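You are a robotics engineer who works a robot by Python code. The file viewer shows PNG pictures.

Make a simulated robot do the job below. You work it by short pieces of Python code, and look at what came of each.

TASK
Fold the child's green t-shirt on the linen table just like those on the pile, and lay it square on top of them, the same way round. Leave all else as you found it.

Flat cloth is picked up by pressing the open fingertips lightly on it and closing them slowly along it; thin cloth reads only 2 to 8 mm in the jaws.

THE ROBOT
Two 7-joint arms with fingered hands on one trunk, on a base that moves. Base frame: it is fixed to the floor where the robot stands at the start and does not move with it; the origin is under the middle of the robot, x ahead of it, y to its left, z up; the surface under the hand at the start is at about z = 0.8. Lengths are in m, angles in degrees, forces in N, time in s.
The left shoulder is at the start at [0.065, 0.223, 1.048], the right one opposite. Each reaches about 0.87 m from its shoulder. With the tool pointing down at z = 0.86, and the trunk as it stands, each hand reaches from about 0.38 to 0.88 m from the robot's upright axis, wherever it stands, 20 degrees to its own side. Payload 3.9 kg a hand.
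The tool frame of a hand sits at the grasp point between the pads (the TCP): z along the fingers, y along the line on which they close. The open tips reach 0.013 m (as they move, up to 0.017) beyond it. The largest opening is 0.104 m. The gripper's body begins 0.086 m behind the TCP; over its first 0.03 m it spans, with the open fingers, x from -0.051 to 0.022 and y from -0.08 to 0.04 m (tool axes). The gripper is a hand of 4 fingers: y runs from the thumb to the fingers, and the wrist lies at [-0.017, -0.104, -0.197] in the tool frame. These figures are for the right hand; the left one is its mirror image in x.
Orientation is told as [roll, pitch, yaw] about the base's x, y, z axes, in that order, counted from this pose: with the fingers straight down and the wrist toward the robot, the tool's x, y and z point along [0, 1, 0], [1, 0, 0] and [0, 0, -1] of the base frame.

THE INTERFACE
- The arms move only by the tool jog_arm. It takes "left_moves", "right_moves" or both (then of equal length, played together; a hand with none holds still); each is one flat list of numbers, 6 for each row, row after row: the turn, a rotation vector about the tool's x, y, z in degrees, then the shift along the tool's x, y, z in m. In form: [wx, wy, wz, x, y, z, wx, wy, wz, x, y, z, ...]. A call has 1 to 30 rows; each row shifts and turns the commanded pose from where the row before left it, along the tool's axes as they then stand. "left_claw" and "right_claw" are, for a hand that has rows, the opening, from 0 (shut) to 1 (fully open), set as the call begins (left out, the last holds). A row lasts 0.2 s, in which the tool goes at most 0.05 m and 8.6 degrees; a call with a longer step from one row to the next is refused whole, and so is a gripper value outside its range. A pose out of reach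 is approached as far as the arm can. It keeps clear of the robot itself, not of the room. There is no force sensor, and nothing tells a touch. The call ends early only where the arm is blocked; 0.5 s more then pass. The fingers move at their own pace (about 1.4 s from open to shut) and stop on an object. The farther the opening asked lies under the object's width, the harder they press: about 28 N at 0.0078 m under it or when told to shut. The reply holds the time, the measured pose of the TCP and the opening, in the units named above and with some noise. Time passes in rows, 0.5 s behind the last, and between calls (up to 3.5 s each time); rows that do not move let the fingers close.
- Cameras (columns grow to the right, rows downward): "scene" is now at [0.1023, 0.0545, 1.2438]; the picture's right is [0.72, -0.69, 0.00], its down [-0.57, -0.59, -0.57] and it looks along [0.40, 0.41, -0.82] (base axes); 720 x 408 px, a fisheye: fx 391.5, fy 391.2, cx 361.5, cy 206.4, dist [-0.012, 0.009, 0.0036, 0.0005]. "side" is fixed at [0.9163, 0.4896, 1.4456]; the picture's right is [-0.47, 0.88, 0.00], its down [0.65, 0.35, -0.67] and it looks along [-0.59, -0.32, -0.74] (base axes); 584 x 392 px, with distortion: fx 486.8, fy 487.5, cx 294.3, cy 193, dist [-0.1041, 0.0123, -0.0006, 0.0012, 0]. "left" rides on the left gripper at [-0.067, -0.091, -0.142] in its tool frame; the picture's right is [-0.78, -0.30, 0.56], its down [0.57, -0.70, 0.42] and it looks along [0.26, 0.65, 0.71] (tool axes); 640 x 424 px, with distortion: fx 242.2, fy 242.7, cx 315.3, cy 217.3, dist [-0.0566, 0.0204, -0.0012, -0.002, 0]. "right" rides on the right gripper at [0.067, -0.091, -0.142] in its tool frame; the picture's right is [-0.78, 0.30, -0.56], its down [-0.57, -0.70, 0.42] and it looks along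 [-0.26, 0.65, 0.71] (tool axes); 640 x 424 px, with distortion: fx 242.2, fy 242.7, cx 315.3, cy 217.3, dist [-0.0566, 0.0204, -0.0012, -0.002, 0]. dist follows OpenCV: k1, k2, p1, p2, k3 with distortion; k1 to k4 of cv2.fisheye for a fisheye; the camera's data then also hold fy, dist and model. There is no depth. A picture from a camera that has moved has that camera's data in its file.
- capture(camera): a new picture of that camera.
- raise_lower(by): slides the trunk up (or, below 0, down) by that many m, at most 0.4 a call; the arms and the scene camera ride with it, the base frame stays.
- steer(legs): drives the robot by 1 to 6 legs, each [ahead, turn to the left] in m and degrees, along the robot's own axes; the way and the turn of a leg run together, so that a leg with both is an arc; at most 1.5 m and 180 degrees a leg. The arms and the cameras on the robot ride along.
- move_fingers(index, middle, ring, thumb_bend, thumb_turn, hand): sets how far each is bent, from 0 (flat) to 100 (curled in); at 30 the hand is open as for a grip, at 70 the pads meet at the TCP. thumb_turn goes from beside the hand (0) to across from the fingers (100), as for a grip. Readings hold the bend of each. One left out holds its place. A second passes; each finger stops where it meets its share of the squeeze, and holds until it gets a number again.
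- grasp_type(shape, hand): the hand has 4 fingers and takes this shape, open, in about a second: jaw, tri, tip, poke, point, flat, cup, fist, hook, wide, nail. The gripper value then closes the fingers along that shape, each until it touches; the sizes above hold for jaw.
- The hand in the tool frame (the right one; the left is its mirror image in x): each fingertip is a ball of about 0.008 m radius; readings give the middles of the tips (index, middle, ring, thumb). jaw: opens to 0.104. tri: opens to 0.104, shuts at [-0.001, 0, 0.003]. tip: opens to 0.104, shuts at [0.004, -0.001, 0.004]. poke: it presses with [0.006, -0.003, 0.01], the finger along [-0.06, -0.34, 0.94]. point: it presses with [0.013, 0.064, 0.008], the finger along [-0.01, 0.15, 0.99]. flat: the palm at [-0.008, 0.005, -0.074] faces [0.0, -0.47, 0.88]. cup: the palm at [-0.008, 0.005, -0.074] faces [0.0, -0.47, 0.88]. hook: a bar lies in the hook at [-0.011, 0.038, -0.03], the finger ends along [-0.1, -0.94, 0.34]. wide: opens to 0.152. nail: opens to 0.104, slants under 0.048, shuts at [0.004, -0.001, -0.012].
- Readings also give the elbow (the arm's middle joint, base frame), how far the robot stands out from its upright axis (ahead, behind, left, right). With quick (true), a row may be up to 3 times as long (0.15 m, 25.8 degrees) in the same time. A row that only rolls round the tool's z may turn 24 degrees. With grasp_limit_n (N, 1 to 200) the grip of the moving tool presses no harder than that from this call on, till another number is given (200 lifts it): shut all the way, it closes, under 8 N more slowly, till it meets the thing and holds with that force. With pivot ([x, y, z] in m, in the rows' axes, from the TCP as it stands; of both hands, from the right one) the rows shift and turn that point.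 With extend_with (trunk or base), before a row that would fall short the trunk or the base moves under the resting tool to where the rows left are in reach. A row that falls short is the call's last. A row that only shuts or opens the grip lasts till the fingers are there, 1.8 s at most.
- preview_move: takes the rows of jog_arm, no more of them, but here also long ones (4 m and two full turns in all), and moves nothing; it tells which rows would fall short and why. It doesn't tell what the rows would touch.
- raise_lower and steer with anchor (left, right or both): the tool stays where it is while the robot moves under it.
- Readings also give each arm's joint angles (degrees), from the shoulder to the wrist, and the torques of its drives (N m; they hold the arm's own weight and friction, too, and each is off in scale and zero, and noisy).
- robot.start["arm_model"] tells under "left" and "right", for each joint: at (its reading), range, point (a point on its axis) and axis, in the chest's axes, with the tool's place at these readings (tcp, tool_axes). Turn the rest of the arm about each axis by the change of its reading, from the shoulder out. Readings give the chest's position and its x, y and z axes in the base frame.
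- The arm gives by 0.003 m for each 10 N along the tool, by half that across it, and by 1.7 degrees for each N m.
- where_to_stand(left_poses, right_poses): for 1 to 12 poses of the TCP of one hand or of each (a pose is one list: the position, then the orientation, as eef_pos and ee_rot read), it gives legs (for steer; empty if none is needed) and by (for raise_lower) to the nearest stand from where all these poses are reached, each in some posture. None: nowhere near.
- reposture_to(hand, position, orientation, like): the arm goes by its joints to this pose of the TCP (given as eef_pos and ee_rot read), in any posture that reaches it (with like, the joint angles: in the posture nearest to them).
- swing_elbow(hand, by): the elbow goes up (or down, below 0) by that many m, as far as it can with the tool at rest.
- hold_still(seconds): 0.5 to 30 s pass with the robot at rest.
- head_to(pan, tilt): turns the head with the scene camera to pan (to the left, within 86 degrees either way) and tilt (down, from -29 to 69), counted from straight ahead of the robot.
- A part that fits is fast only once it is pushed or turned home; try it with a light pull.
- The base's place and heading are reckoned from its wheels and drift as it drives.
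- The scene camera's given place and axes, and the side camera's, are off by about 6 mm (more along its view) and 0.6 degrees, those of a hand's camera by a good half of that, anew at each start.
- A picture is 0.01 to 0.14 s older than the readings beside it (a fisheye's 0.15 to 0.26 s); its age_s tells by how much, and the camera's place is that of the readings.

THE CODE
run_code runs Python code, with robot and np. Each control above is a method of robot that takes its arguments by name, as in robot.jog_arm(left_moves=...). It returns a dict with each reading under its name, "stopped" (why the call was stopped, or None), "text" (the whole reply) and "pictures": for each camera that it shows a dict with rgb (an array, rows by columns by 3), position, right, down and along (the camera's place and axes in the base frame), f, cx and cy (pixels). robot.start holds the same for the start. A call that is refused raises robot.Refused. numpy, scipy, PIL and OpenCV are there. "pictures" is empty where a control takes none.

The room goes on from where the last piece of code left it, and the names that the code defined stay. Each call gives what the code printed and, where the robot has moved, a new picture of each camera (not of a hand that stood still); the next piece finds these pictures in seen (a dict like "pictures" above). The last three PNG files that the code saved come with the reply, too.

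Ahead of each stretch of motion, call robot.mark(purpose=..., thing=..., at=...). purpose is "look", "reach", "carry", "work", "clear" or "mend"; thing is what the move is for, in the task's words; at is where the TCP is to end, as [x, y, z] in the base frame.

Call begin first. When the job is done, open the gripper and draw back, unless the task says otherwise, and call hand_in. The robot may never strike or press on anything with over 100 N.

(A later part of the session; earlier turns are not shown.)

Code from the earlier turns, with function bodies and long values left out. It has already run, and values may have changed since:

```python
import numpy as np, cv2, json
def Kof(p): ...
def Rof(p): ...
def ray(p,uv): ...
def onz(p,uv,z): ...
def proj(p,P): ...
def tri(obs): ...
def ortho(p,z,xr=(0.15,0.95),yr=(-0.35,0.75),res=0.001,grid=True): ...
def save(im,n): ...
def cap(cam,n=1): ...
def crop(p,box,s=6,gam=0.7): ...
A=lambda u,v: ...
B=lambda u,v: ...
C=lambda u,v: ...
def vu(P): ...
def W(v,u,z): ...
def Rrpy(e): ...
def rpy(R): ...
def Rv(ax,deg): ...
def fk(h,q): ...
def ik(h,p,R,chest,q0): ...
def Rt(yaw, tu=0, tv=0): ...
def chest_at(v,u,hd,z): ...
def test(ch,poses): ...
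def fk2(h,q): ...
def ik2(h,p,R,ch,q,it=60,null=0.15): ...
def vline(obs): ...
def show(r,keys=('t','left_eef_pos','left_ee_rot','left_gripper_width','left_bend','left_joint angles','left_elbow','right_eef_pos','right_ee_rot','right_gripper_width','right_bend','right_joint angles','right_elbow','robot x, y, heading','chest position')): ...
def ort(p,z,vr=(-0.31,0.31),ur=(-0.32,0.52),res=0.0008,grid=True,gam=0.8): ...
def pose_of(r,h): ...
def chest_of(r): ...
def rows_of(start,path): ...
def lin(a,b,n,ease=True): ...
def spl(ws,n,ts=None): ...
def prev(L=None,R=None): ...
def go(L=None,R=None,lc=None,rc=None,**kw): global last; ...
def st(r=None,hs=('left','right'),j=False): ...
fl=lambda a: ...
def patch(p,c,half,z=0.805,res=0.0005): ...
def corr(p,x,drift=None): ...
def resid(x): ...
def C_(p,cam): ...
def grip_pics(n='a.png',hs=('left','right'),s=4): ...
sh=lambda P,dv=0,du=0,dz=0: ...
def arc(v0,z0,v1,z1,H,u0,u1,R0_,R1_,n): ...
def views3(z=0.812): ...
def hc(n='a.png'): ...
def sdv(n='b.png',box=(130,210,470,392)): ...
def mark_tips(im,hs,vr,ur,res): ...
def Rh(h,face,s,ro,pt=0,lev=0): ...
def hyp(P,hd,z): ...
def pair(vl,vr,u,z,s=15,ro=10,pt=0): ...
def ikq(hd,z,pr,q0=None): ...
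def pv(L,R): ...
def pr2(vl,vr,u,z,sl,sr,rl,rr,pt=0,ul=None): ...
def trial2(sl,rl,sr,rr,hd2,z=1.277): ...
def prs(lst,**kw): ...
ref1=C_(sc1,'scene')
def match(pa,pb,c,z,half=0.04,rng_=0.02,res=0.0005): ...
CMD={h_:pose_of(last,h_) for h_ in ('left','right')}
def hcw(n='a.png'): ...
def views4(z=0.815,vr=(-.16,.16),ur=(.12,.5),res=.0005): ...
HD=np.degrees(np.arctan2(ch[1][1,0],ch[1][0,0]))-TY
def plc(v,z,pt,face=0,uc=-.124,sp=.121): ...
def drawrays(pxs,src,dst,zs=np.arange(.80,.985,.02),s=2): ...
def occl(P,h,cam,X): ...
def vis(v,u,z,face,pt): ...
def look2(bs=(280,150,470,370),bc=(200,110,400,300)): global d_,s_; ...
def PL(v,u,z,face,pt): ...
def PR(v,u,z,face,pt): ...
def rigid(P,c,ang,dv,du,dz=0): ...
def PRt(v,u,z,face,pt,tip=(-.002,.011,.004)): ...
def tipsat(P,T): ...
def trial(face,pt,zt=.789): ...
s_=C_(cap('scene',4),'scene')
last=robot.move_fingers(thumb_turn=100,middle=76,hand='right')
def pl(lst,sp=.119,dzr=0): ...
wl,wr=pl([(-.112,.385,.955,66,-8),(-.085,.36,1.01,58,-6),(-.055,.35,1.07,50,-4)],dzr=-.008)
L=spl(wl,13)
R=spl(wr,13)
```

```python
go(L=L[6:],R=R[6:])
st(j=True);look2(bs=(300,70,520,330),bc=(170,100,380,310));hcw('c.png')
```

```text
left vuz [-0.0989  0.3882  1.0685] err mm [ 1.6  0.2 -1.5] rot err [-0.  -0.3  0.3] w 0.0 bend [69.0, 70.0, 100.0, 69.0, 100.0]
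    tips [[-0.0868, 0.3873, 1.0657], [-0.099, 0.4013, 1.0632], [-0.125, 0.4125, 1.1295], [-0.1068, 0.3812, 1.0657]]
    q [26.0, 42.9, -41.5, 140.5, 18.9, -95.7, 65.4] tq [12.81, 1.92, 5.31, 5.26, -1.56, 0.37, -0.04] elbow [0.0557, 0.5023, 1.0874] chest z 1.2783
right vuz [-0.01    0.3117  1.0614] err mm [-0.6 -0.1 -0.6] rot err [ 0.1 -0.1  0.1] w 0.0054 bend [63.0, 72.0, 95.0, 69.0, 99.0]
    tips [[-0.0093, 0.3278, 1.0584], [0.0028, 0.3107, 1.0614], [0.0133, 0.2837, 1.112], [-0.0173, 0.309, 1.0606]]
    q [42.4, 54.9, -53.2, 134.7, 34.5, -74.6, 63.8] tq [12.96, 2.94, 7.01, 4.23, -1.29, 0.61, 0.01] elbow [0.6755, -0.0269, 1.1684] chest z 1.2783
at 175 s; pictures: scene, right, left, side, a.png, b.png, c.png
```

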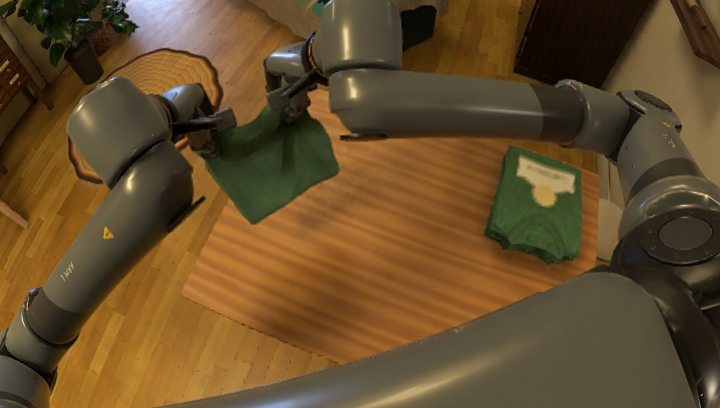

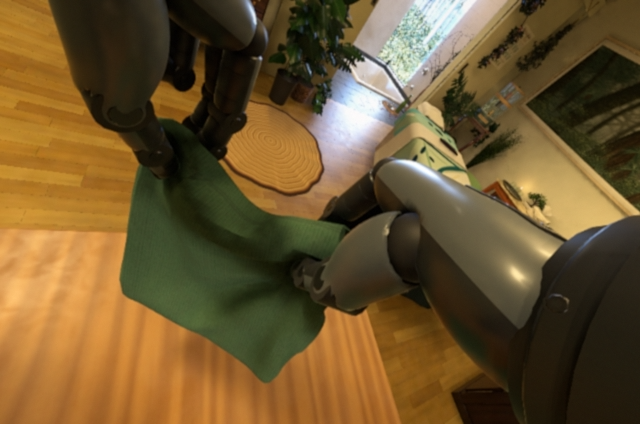

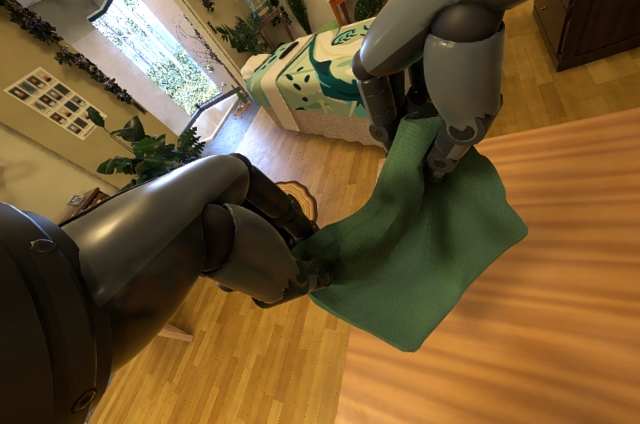

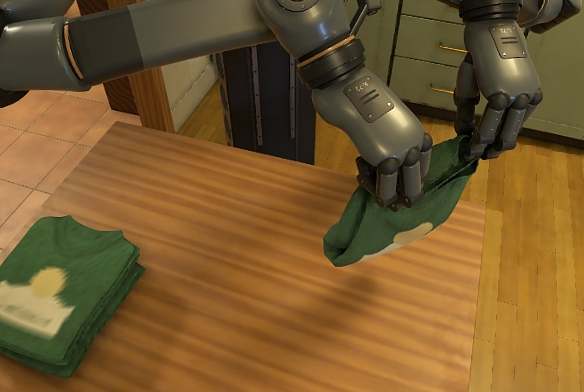

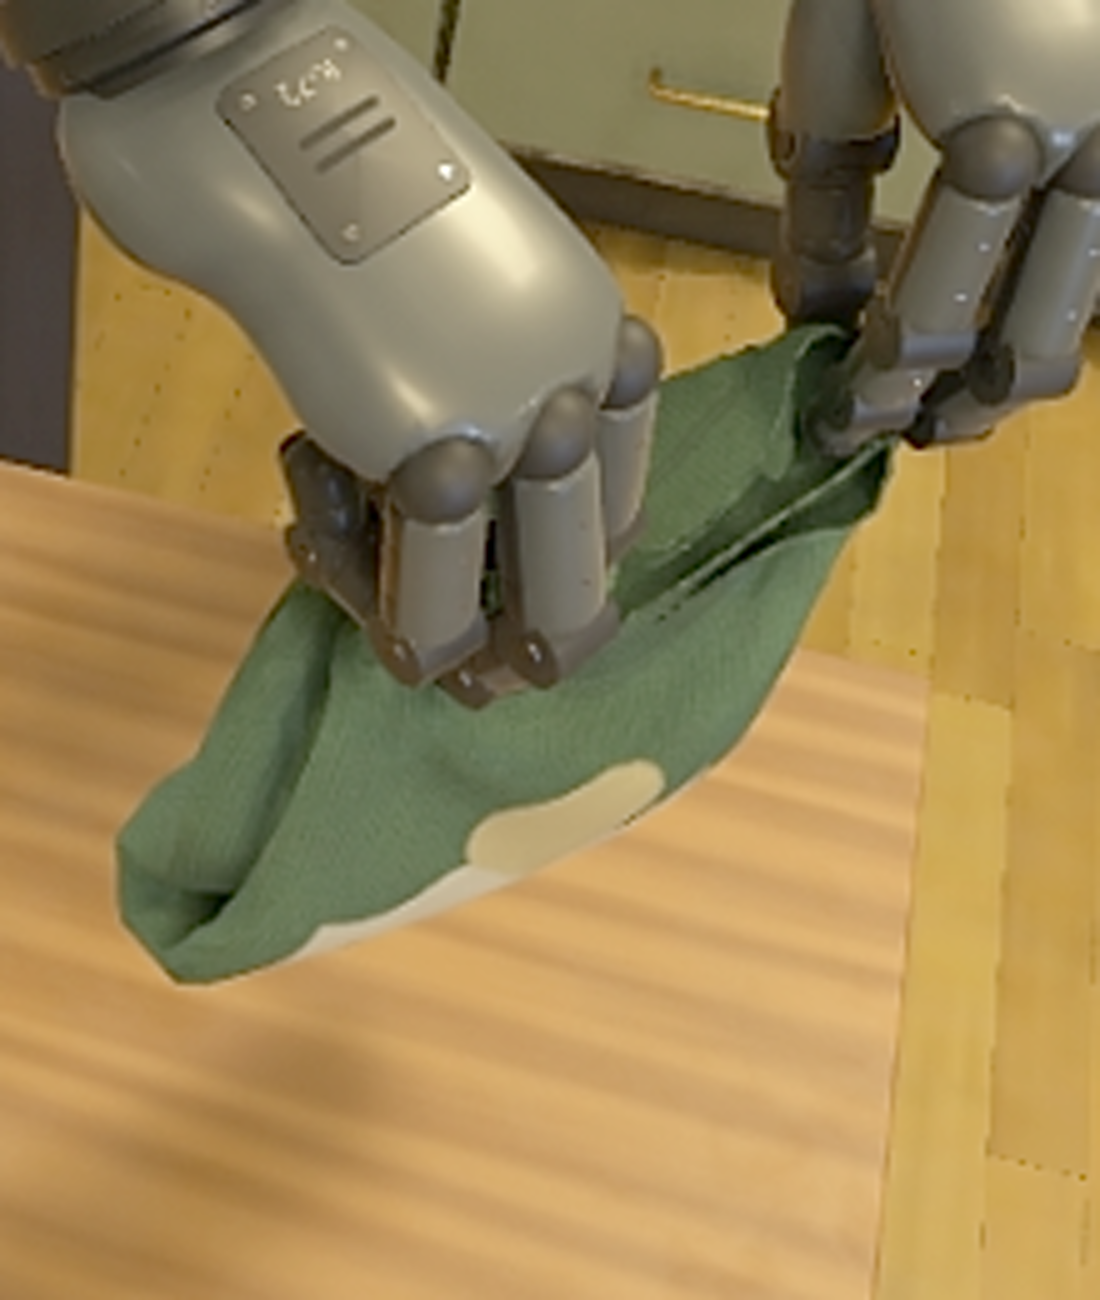

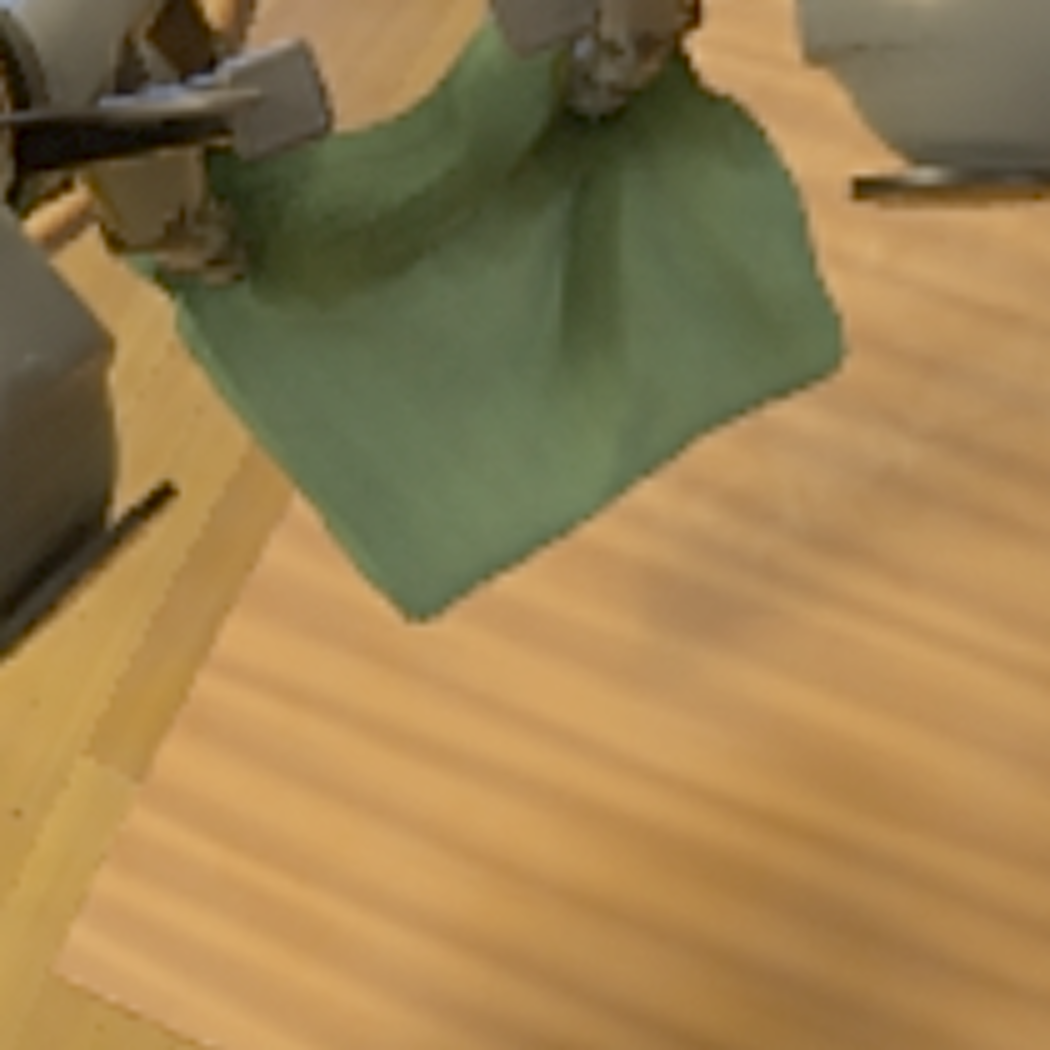

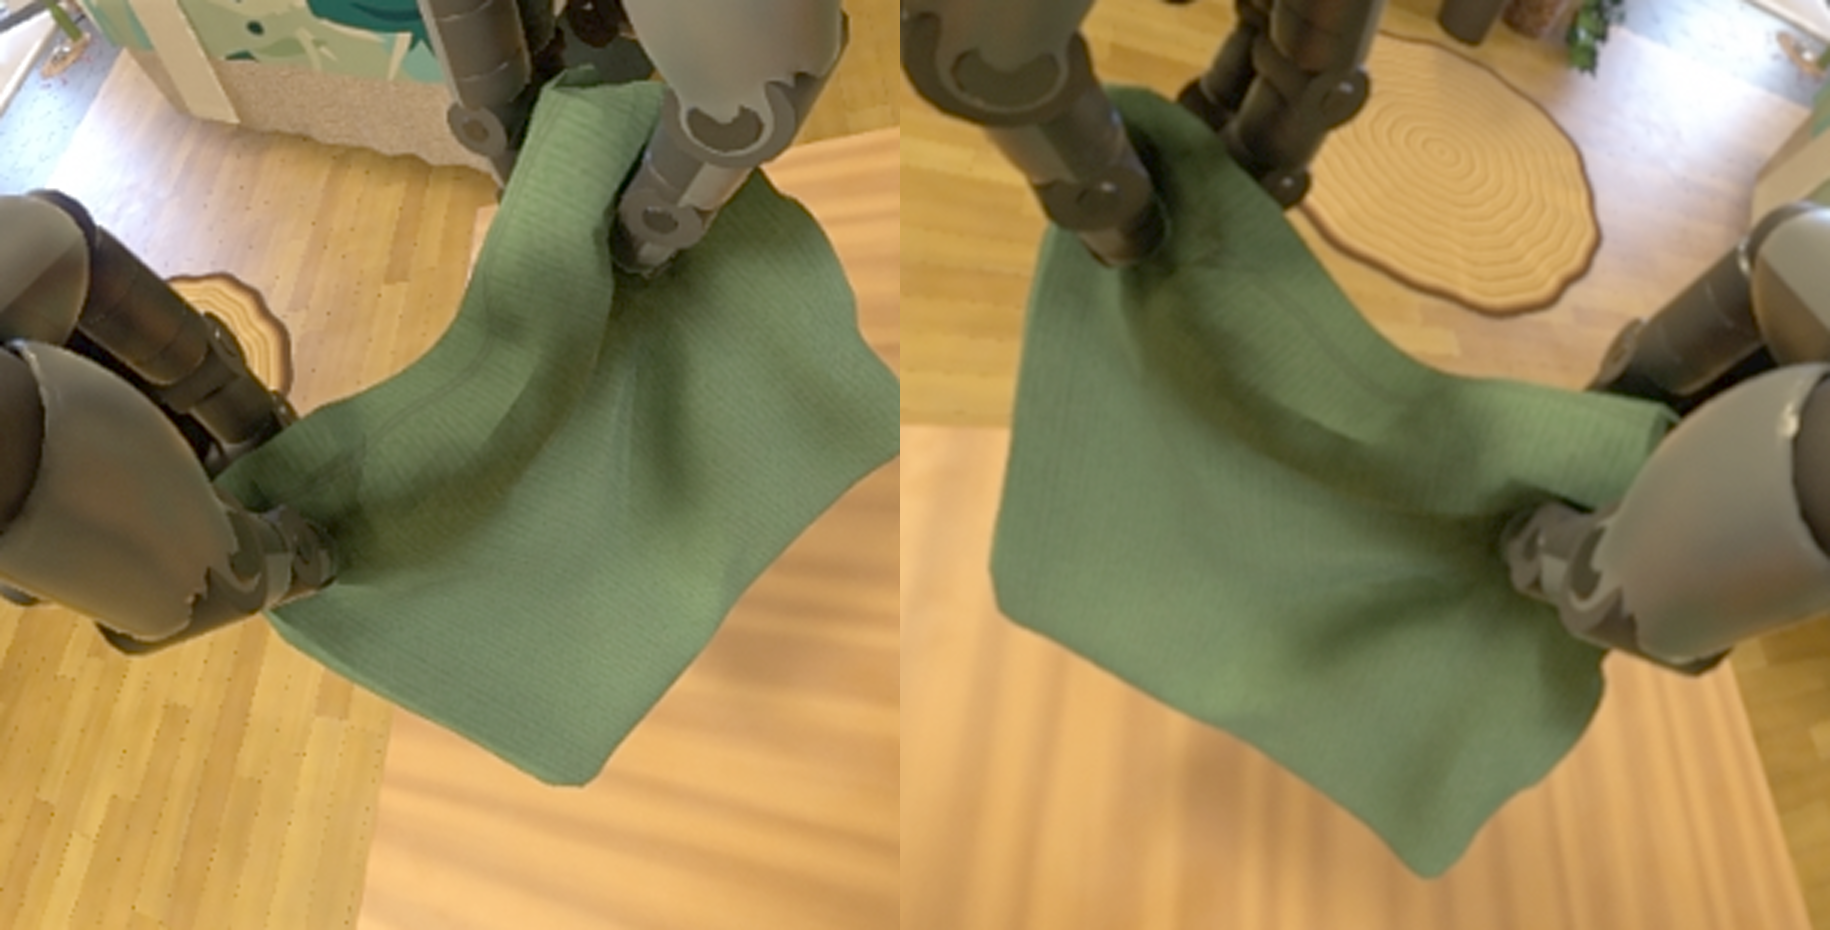

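```python
l_=C_(cap('left',3),'left');r_=C_(cap('right',3),'right')
XL,e=tri([(l_,(410,351)),(r_,(123,292)),(s_,(253,223))]);print('left bottom',vu(XL),XL[2],e)
XR,e=tri([(l_,(527,233)),(r_,(266,381)),(s_,(338,171))]);print('right bottom',vu(XR),XR[2],e)
def pairloc(X):
    a=pose_of(last,'left')[0];b=pose_of(last,'right')[0];m=(a+b)/2;lat=(a-b);lat[2]=0;lat/=np.linalg.norm(lat);n=np.array([lat[1],-lat[0],0])
    return np.array([(X-m)@n,(X-m)@lat,(X-m)[2]]).round(4)
print('fwd,left,up',pairloc(XL),pairloc(XR))
ch=chest_of(last); print(ch[0],HD,last['robot x, y, heading'],last['stands out'])
```

```text
left bottom [-0.13185314  0.35028949] 0.9080519301026436 [array([2. , 1.1]), array([ 1.3, -1.9]), array([-0.2,  0.1])]
right bottom [-0.0108311   0.24285827] 0.9438608792804918 [array([0.5, 0.5]), array([-1.1, -1. ]), array([ 0.7, -0.7])]
fwd,left,up [-0.0502  0.0589 -0.1569] [-0.0527 -0.1029 -0.1211]
[0.1921 0.0736 1.2783] 37.33423205563759 [0.1963, 0.0724, 46.5] [0.551, 0.242, 0.471, 0.493]
at 175 s; pictures: none, as the robot has not moved
```

```python
def lay(v,z,pt,ang,uc=-.120,sp=.117,dd=.033,face=0):
    # v,z: LEFT grip; right grip lies dd further toward the fold edge; ang: slope of the packet (90 hanging, 0 lying)
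    a=np.radians(ang);Pl,Pr=plc(v,z,pt,face,uc=uc,sp=sp)
    return Pl,sh(Pr,dd*np.cos(a),0,-dd*np.sin(a))
keys_=[(.14,1.085,-5,90),(.235,1.075,-8,90),(.235,1.035,-10,90),(.16,1.01,-18,62),(.09,.955,-28,35),(.055,.905,-35,12),(.05,.885,-35,3)]
for hd in (-6,-11,-16):
    P=[lay(*k) for k in keys_]
    Lw=[hyp(p_[0],hd,1.278) for p_ in P];Rw=[hyp(p_[1],hd,1.278) for p_ in P]
    print(hd);pv(spl([CMD['left']]+Lw,28),spl([CMD['right']]+Rw,28))
```

```text
-6
    ['every row is in reach']
-11
    ['every row is in reach']
-16
    ['every row is in reach']
at 175 s; pictures: scene, side
```

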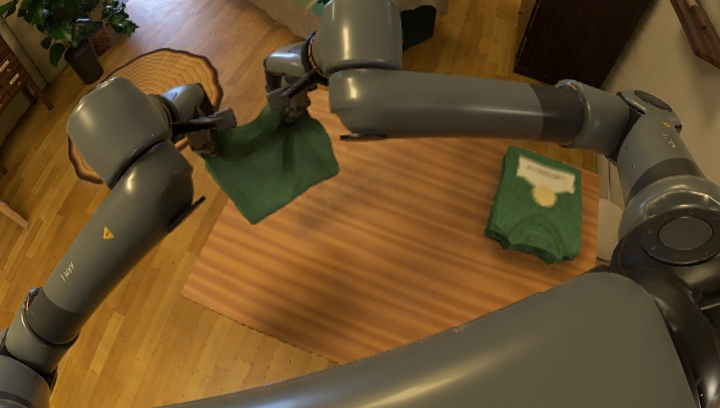

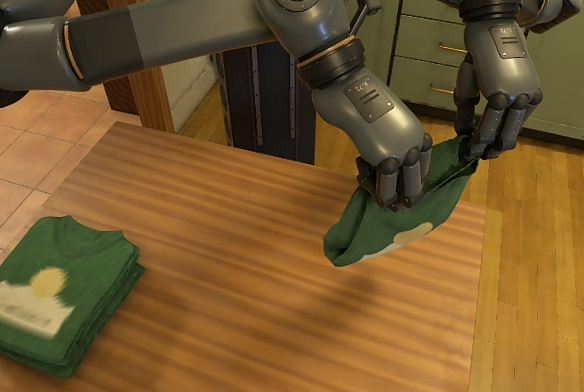

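```python
robot.mark(purpose='carry',thing="folded green t-shirt, to the pile",at=fl(W(.055,-.02,1.07)))
last=robot.steer(legs=[[0,-47]])
print(last['stopped'],last['robot x, y, heading'])
CMD={h_:pose_of(last,h_) for h_ in ('left','right')}
st(j=True)
```

```text
None [0.1905, 0.068, 0.3]
left vuz [0.0529 0.0438 1.0694] err mm [0. 0. 0.] rot err [0. 0. 0.] w 0.0 bend [69.0, 70.0, 100.0, 69.0, 100.0]
    tips [[0.0607, 0.0344, 1.0666], [0.0613, 0.0525, 1.0649], [0.0522, 0.0793, 1.1305], [0.0424, 0.0447, 1.0666]]
    q [25.9, 43.0, -41.5, 140.5, 18.8, -95.6, 65.3] tq [11.78, 2.15, 5.61, 5.52, -1.51, 0.46, -0.07] elbow [0.4045, 0.469, 1.0922] chest z 1.2783
right vuz [ 0.0581 -0.0739  1.0597] err mm [0. 0. 0.] rot err [0. 0. 0.] w 0.0053 bend [64.0, 72.0, 95.0, 69.0, 100.0]
    tips [[0.0702, -0.0633, 1.0567], [0.0662, -0.0839, 1.0597], [0.0539, -0.1102, 1.1103], [0.0511, -0.0705, 1.0589]]
    q [42.3, 54.9, -53.2, 134.7, 34.4, -74.5, 63.7] tq [14.21, 2.95, 7.02, 3.85, -1.3, 0.65, -0.04] elbow [0.4561, -0.3486, 1.1683] chest z 1.2783
at 178 s; pictures: scene, right, left, side
```

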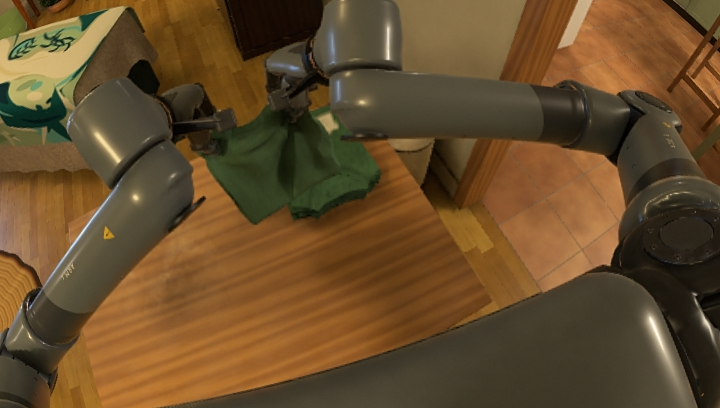

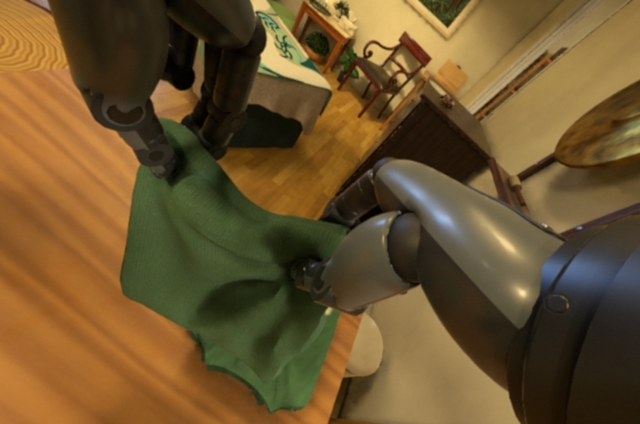

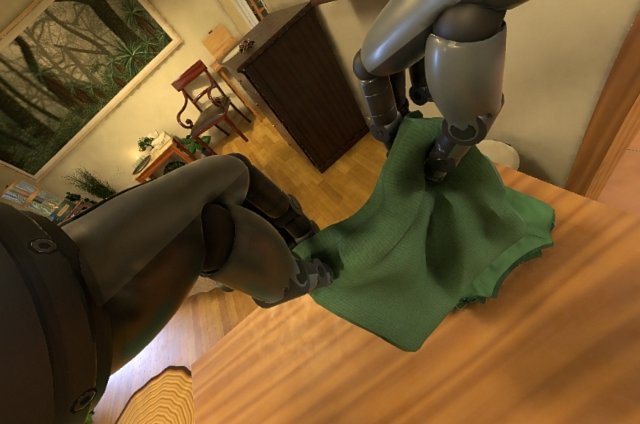

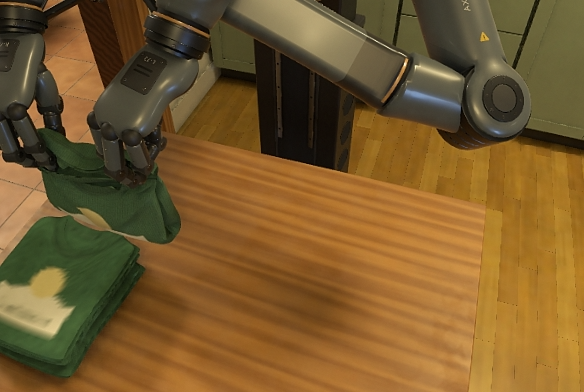

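```python
d_=C_(cap('side',5),'side');s_=C_(cap('scene',5),'scene');l_=C_(cap('left',3),'left');r_=C_(cap('right',3),'right')
for c,z,hf in [((.035,-.125),.85,.035),((.025,-.17),.85,.03),((-.1,.2),.8,.06)]:
    print(c,match(ref1,s_,c,z,hf))
im=crop(d_,(0,100,200,392),5,.55).copy()
for h_ in ('left','right'):
    p_,Rm=pose_of(last,h_)
    for t in np.array(last[h_+'_fingertips'])@Rm.T+p_:
        q=(proj(d_,t)[0]-np.array([0,100])+.5)*5;cv2.circle(im,(int(q[0]),int(q[1])),4,(255,0,0),-1)
save(im,'a.png')
save(np.hstack([ort(p_,.856,vr=(-.05,.28),ur=(-.27,.02),res=.0006) for p_ in (ref1,s_,d_)]),'b.png')
save(np.hstack([ort(p_,.856,vr=(-.05,.28),ur=(-.27,.02),res=.0006) for p_ in (l_,r_)]),'c.png')
```

```text
(0.035, -0.125) (array([0.0005, 0.002 ]), 0.9012947678565979)
(0.025, -0.17) (array([0.001 , 0.0015]), 0.9529173970222473)
(-0.1, 0.2) (array([0.012 , 0.0065]), 0.3412131369113922)
at 178 s; pictures: a.png, b.png, c.png
```

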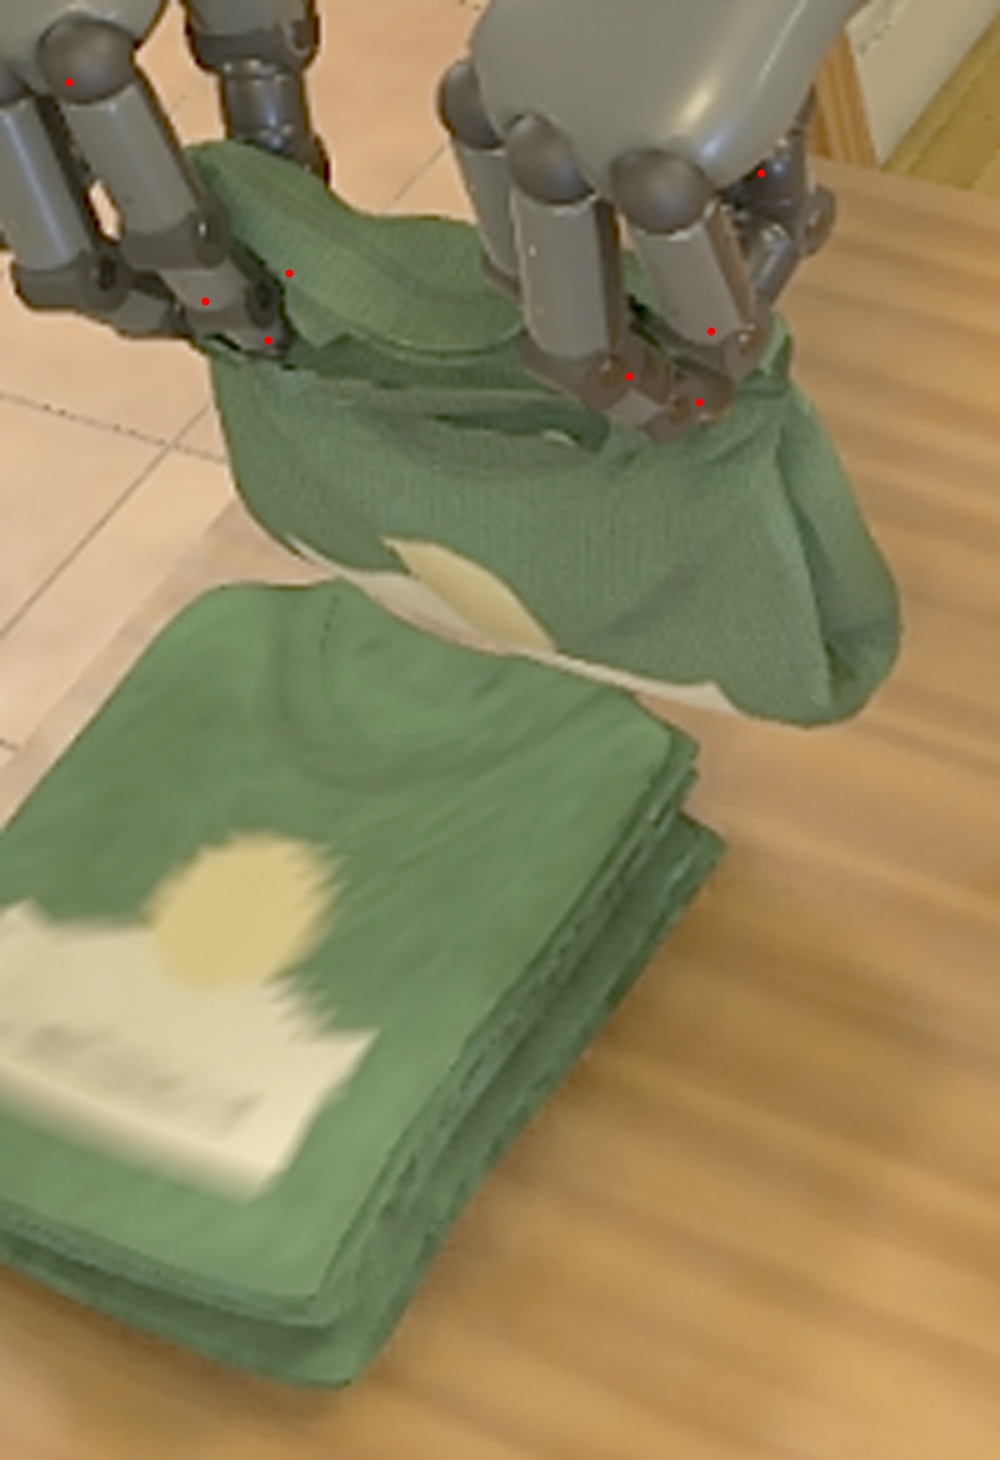

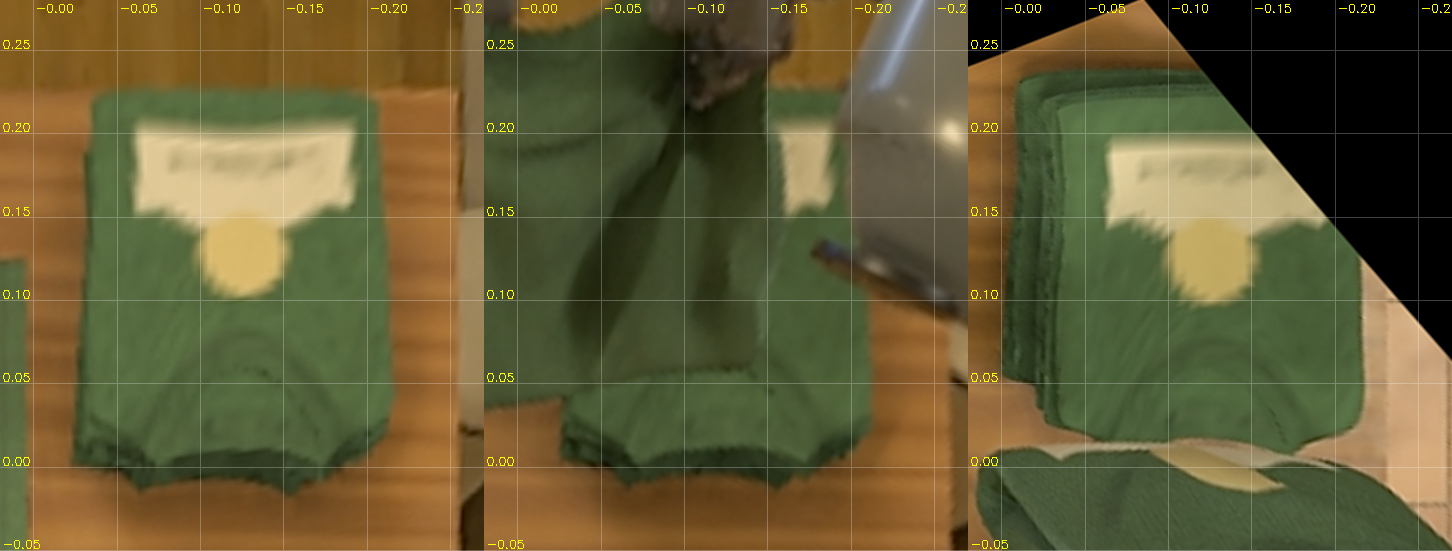

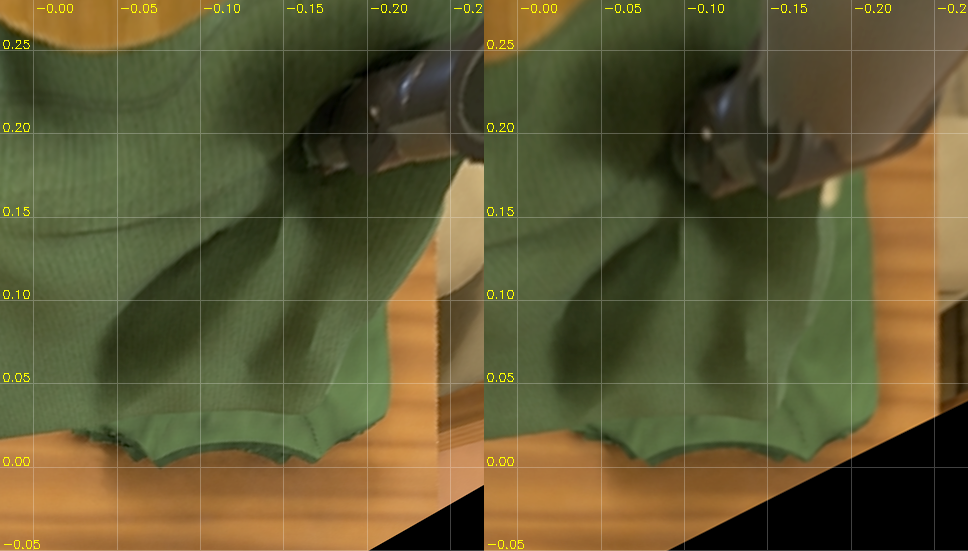

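```python
keys_=[(.15,1.08,-6,90),(.24,1.062,-10,90),(.236,1.03,-14,88),(.19,1.02,-22,72),(.125,.985,-32,48),(.08,.935,-42,24),(.058,.895,-50,7),(.054,.882,-52,2),(-.03,.90,-50,2)]
P=[lay(*k) for k in keys_]
pv(spl([CMD['left']]+[p_[0] for p_ in P],30),spl([CMD['right']]+[p_[1] for p_ in P],30))
```

```text
['every row is in reach']
at 178 s; pictures: scene, side
```

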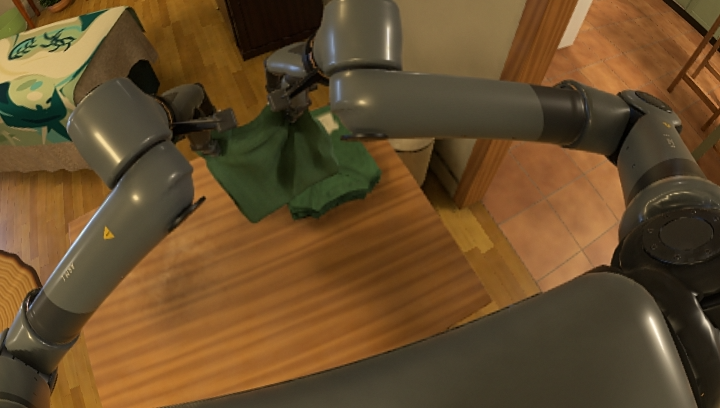

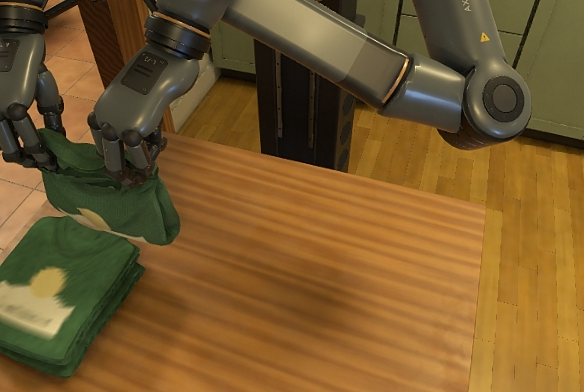

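```python
robot.mark(purpose='carry',thing="folded green t-shirt, onto the pile",at=fl(W(.24,-.12,1.045)))
def laypath(keys_,n,**kw):
    P=[lay(*k,**kw) for k in keys_];return spl([CMD['left']]+[p_[0] for p_ in P],n),spl([CMD['right']]+[p_[1] for p_ in P],n)
L,R=laypath([(.16,1.075,-8,90),(.24,1.06,-12,90)],12)
go(L=L,R=R)
st()
```

```text
left vuz [ 0.2397 -0.0628  1.0601] err mm [-0.1 -1.3  0.1] rot err [0.1 0.  0.1] w 0.0 bend [67.0, 70.0, 100.0, 70.0, 100.0]
    tips [[0.2469, -0.0731, 1.0572], [0.2492, -0.0545, 1.0569], [0.2329, -0.0275, 1.121], [0.2315, -0.0624, 1.0552]]
right vuz [ 0.2383 -0.1772  1.0289] err mm [-1.9  1.   1.9] rot err [-0.3  0.  -0.2] w 0.005 bend [63.0, 72.0, 95.0, 69.0, 100.0]
    tips [[0.2513, -0.1673, 1.0278], [0.2457, -0.1877, 1.03], [0.2247, -0.2133, 1.078], [0.2317, -0.1735, 1.0271]]
at 182 s; pictures: scene, right, left, side
```

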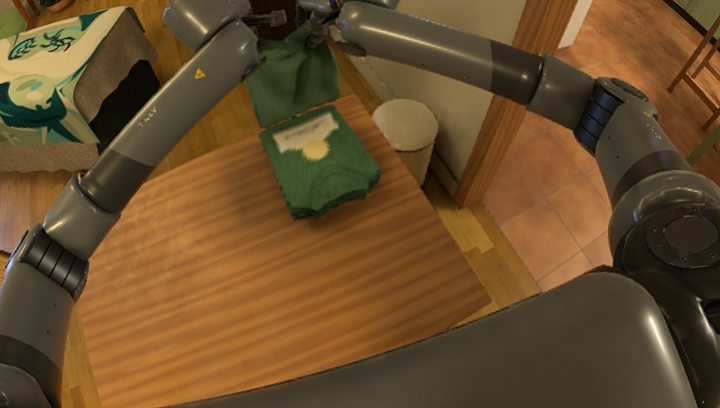

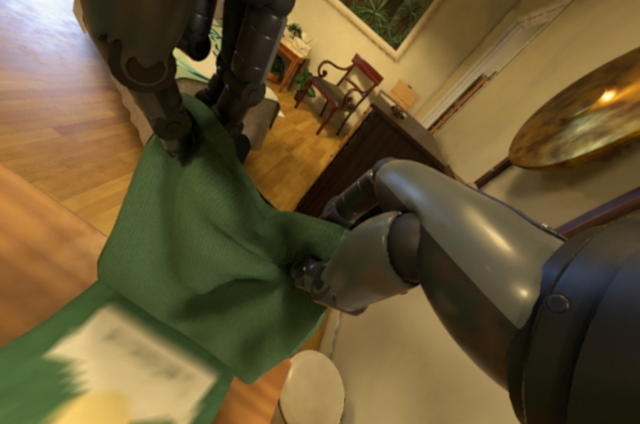

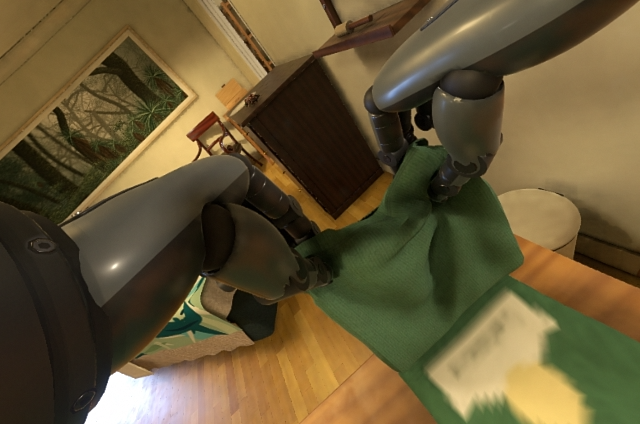

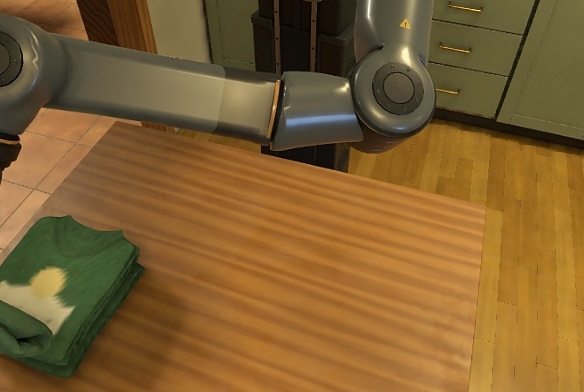

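```python
d_=C_(cap('side',4),'side');s_=C_(cap('scene',4),'scene');l_=C_(cap('left',3),'left');r_=C_(cap('right',3),'right')
save(crop(s_,(220,40,420,240),5,.55),'a.png');save(np.hstack([crop(l_,(280,120,600,424),3,.55),crop(r_,(60,120,380,424),3,.55)]),'b.png');save(crop(d_,(0,180,170,392),5,.55),'c.png')
```

```text
at 183 s; pictures: a.png, b.png, c.png
```

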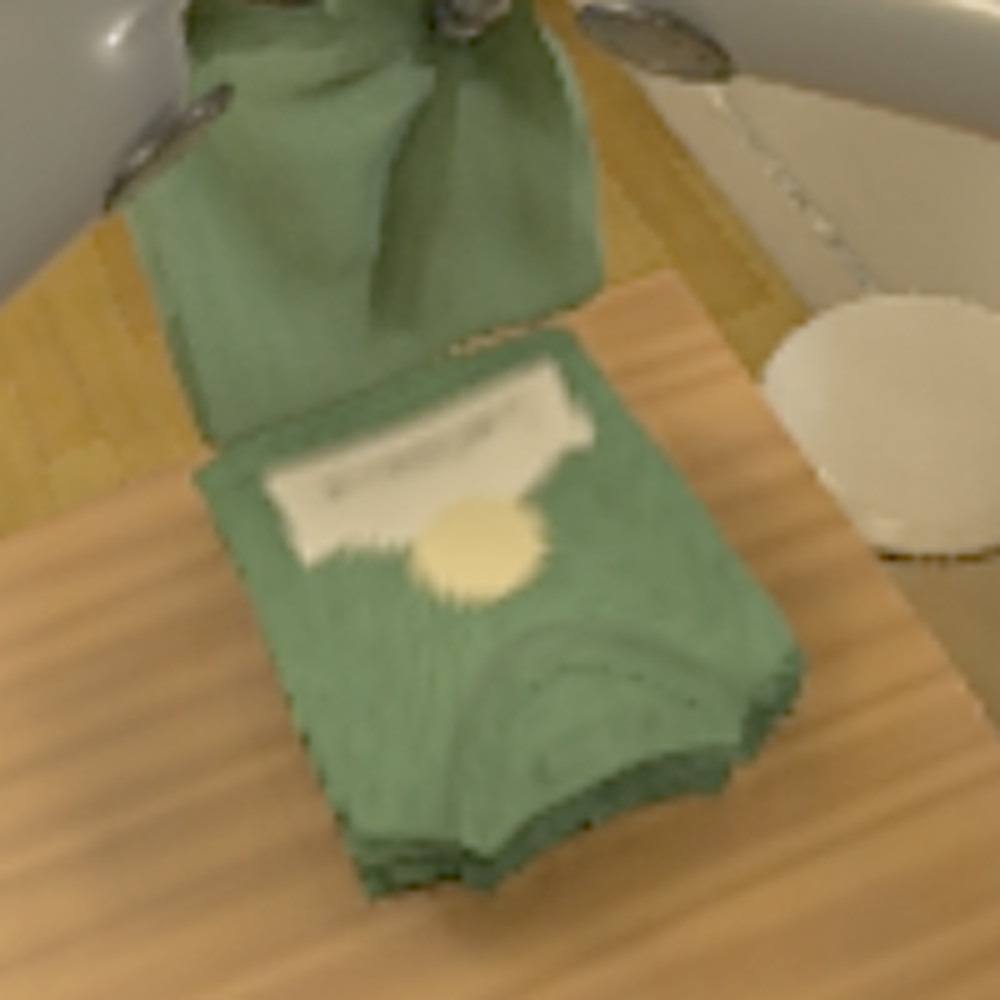

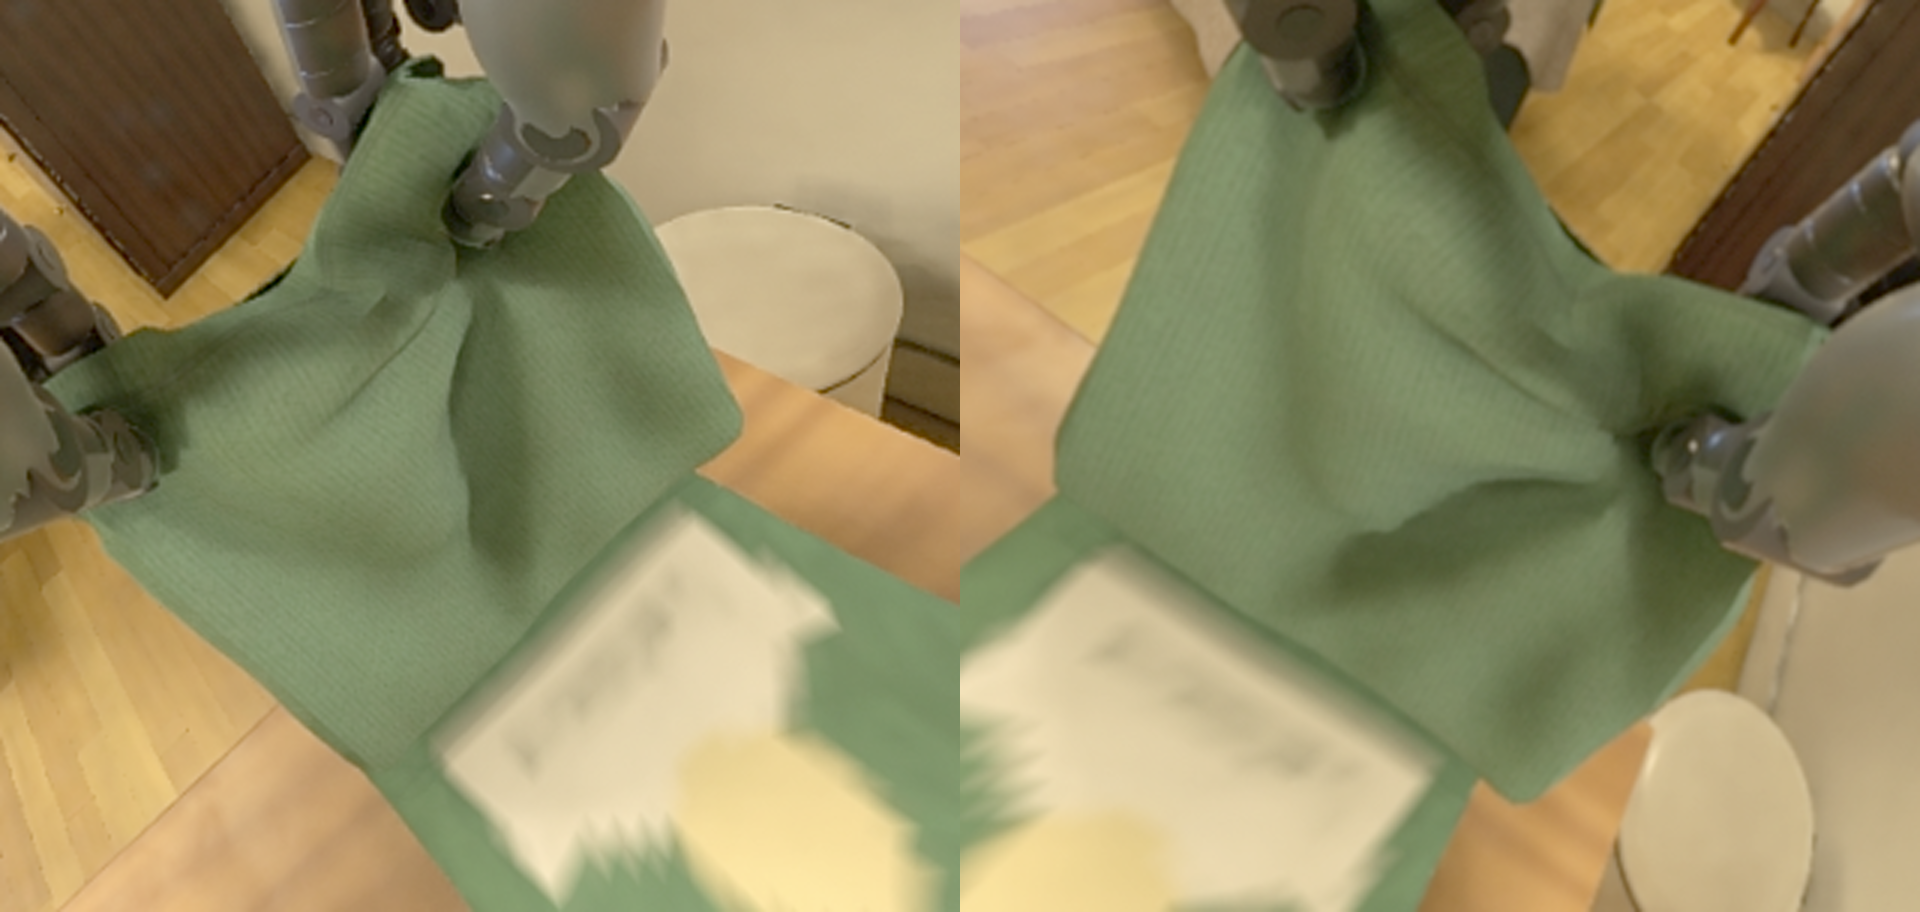

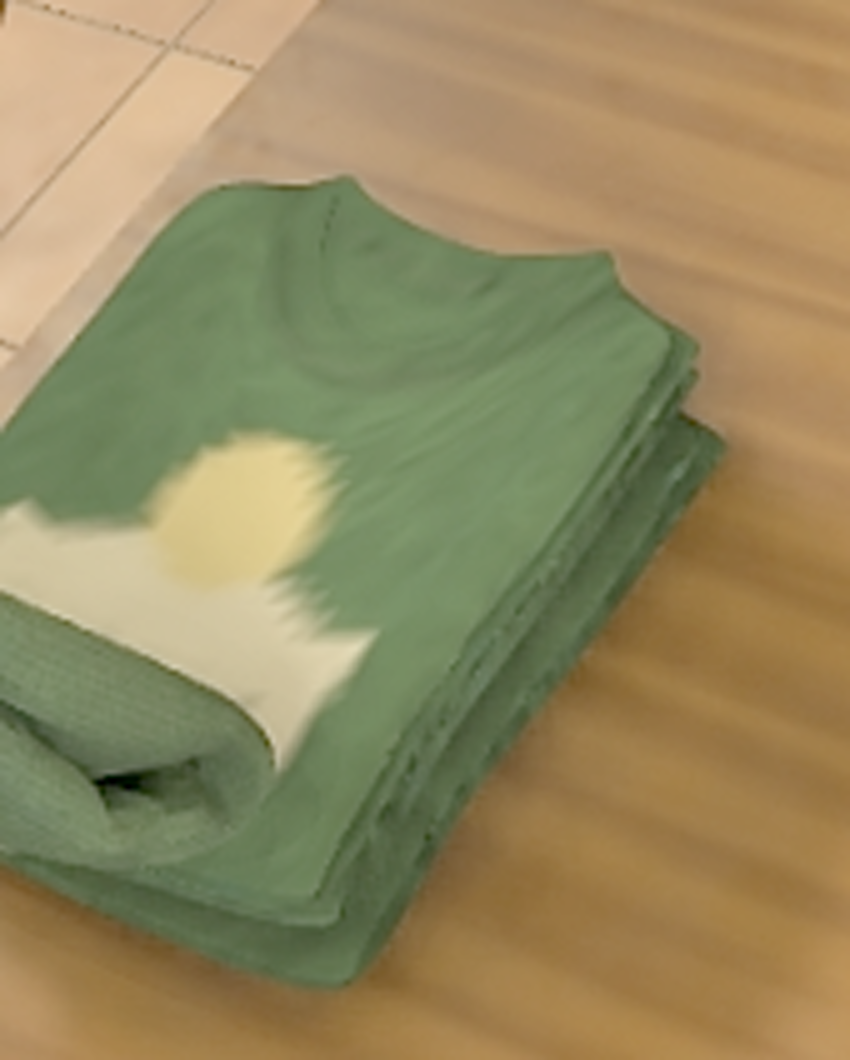

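```python
XL,e=tri([(l_,(401,375)),(r_,(93,280)),(s_,(263,128)),(d_,(53,337))]);print('left bottom',vu(XL),XL[2],e)
XR,e=tri([(l_,(526,263)),(r_,(248,386)),(s_,(340,98))]);print('right bottom',vu(XR),XR[2],e)
for nm,obs_ in [('pile far left',[(s_,(259,135)),(d_,(63,359))]),('pile far right',[(s_,(333,105)),(l_,(511,278)),(r_,(231,380))]),('sun',[(s_,(316,150)),(d_,(49,281))]),('neck L',[(s_,(318,210)),(d_,(121,231))]),('neck R',[(s_,(367,189)),(d_,(69,216))]),('sh L',[(s_,(290,205)),(d_,(133,247))])]:
    X,e=tri(obs_);print(nm,vu(X).round(4),X[2].round(4),e)
```

```text
left bottom [ 0.20059315 -0.04164529] 0.8893792189195835 [array([ 1.9, -0.9]), array([ 3.2, -2.3]), array([-0.9,  0.8]), array([ 0.7, -1.3])]
right bottom [ 0.19237031 -0.20962215] 0.9001512482082372 [array([-0.2, -0.5]), array([-1.6, -0.6]), array([ 0.6, -0.2])]
pile far left [ 0.2153 -0.0321] 0.8579 [array([-0.3,  0.4]), array([-0.8, -0.1])]
pile far right [ 0.1962 -0.1953] 0.8823 [array([ 0.8, -0.1]), array([ 1.8, -0.2]), array([-1.4, -3.2])]
sun [ 0.1231 -0.122 ] 0.8592 [array([-0.1,  0.1]), array([-0.2, -0. ])]
neck L [ 0.0044 -0.0739] 0.8525 [array([ 0.1, -0.1]), array([0.2, 0. ])]
neck R [ 0.0049 -0.1736] 0.8507 [array([ 0.3, -0.5]), array([0.8, 0.1])]
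sh L [ 0.031  -0.0319] 0.8636 [array([ 0.3, -0.4]), array([0.5, 0. ])]
at 183 s; pictures: none, as the robot has not moved
```

```python
robot.mark(purpose='carry',thing="folded green t-shirt, laid on the pile",at=fl(W(.072,-.12,.882)))
L,R=laypath([(.241,1.028,-15,90),(.195,1.002,-23,80),(.14,.963,-33,62)],13,dd=.037)
go(L=L,R=R)
st()
def look3():
    global d_,s_,l_,r_
    d_=C_(cap('side',4),'side');s_=C_(cap('scene',4),'scene');l_=C_(cap('left',3),'left');r_=C_(cap('right',3),'right')
    save(crop(s_,(220,50,420,250),5,.55),'a.png');save(crop(d_,(0,180,190,392),5,.55),'b.png')
look3()
```

```text
left vuz [ 0.1389 -0.064   0.9657] err mm [-0.7 -2.7  2.7] rot err [ 0.2 -0.2  0.1] w 0.0 bend [67.0, 70.0, 100.0, 70.0, 100.0]
    tips [[0.1479, -0.0745, 0.9661], [0.1497, -0.0556, 0.967], [0.1111, -0.0286, 1.0201], [0.1326, -0.0628, 0.9581]]
right vuz [ 0.1589 -0.1792  0.9302] err mm [ 1.6 -0.4 -0.1] rot err [-0.2  0.  -0.3] w 0.0049 bend [63.0, 72.0, 95.0, 69.0, 100.0]
    tips [[0.1714, -0.1692, 0.9338], [0.1654, -0.1896, 0.9339], [0.1287, -0.2153, 0.9712], [0.1547, -0.1746, 0.927]]
at 186 s; pictures: scene, right, left, side, a.png, b.png
```

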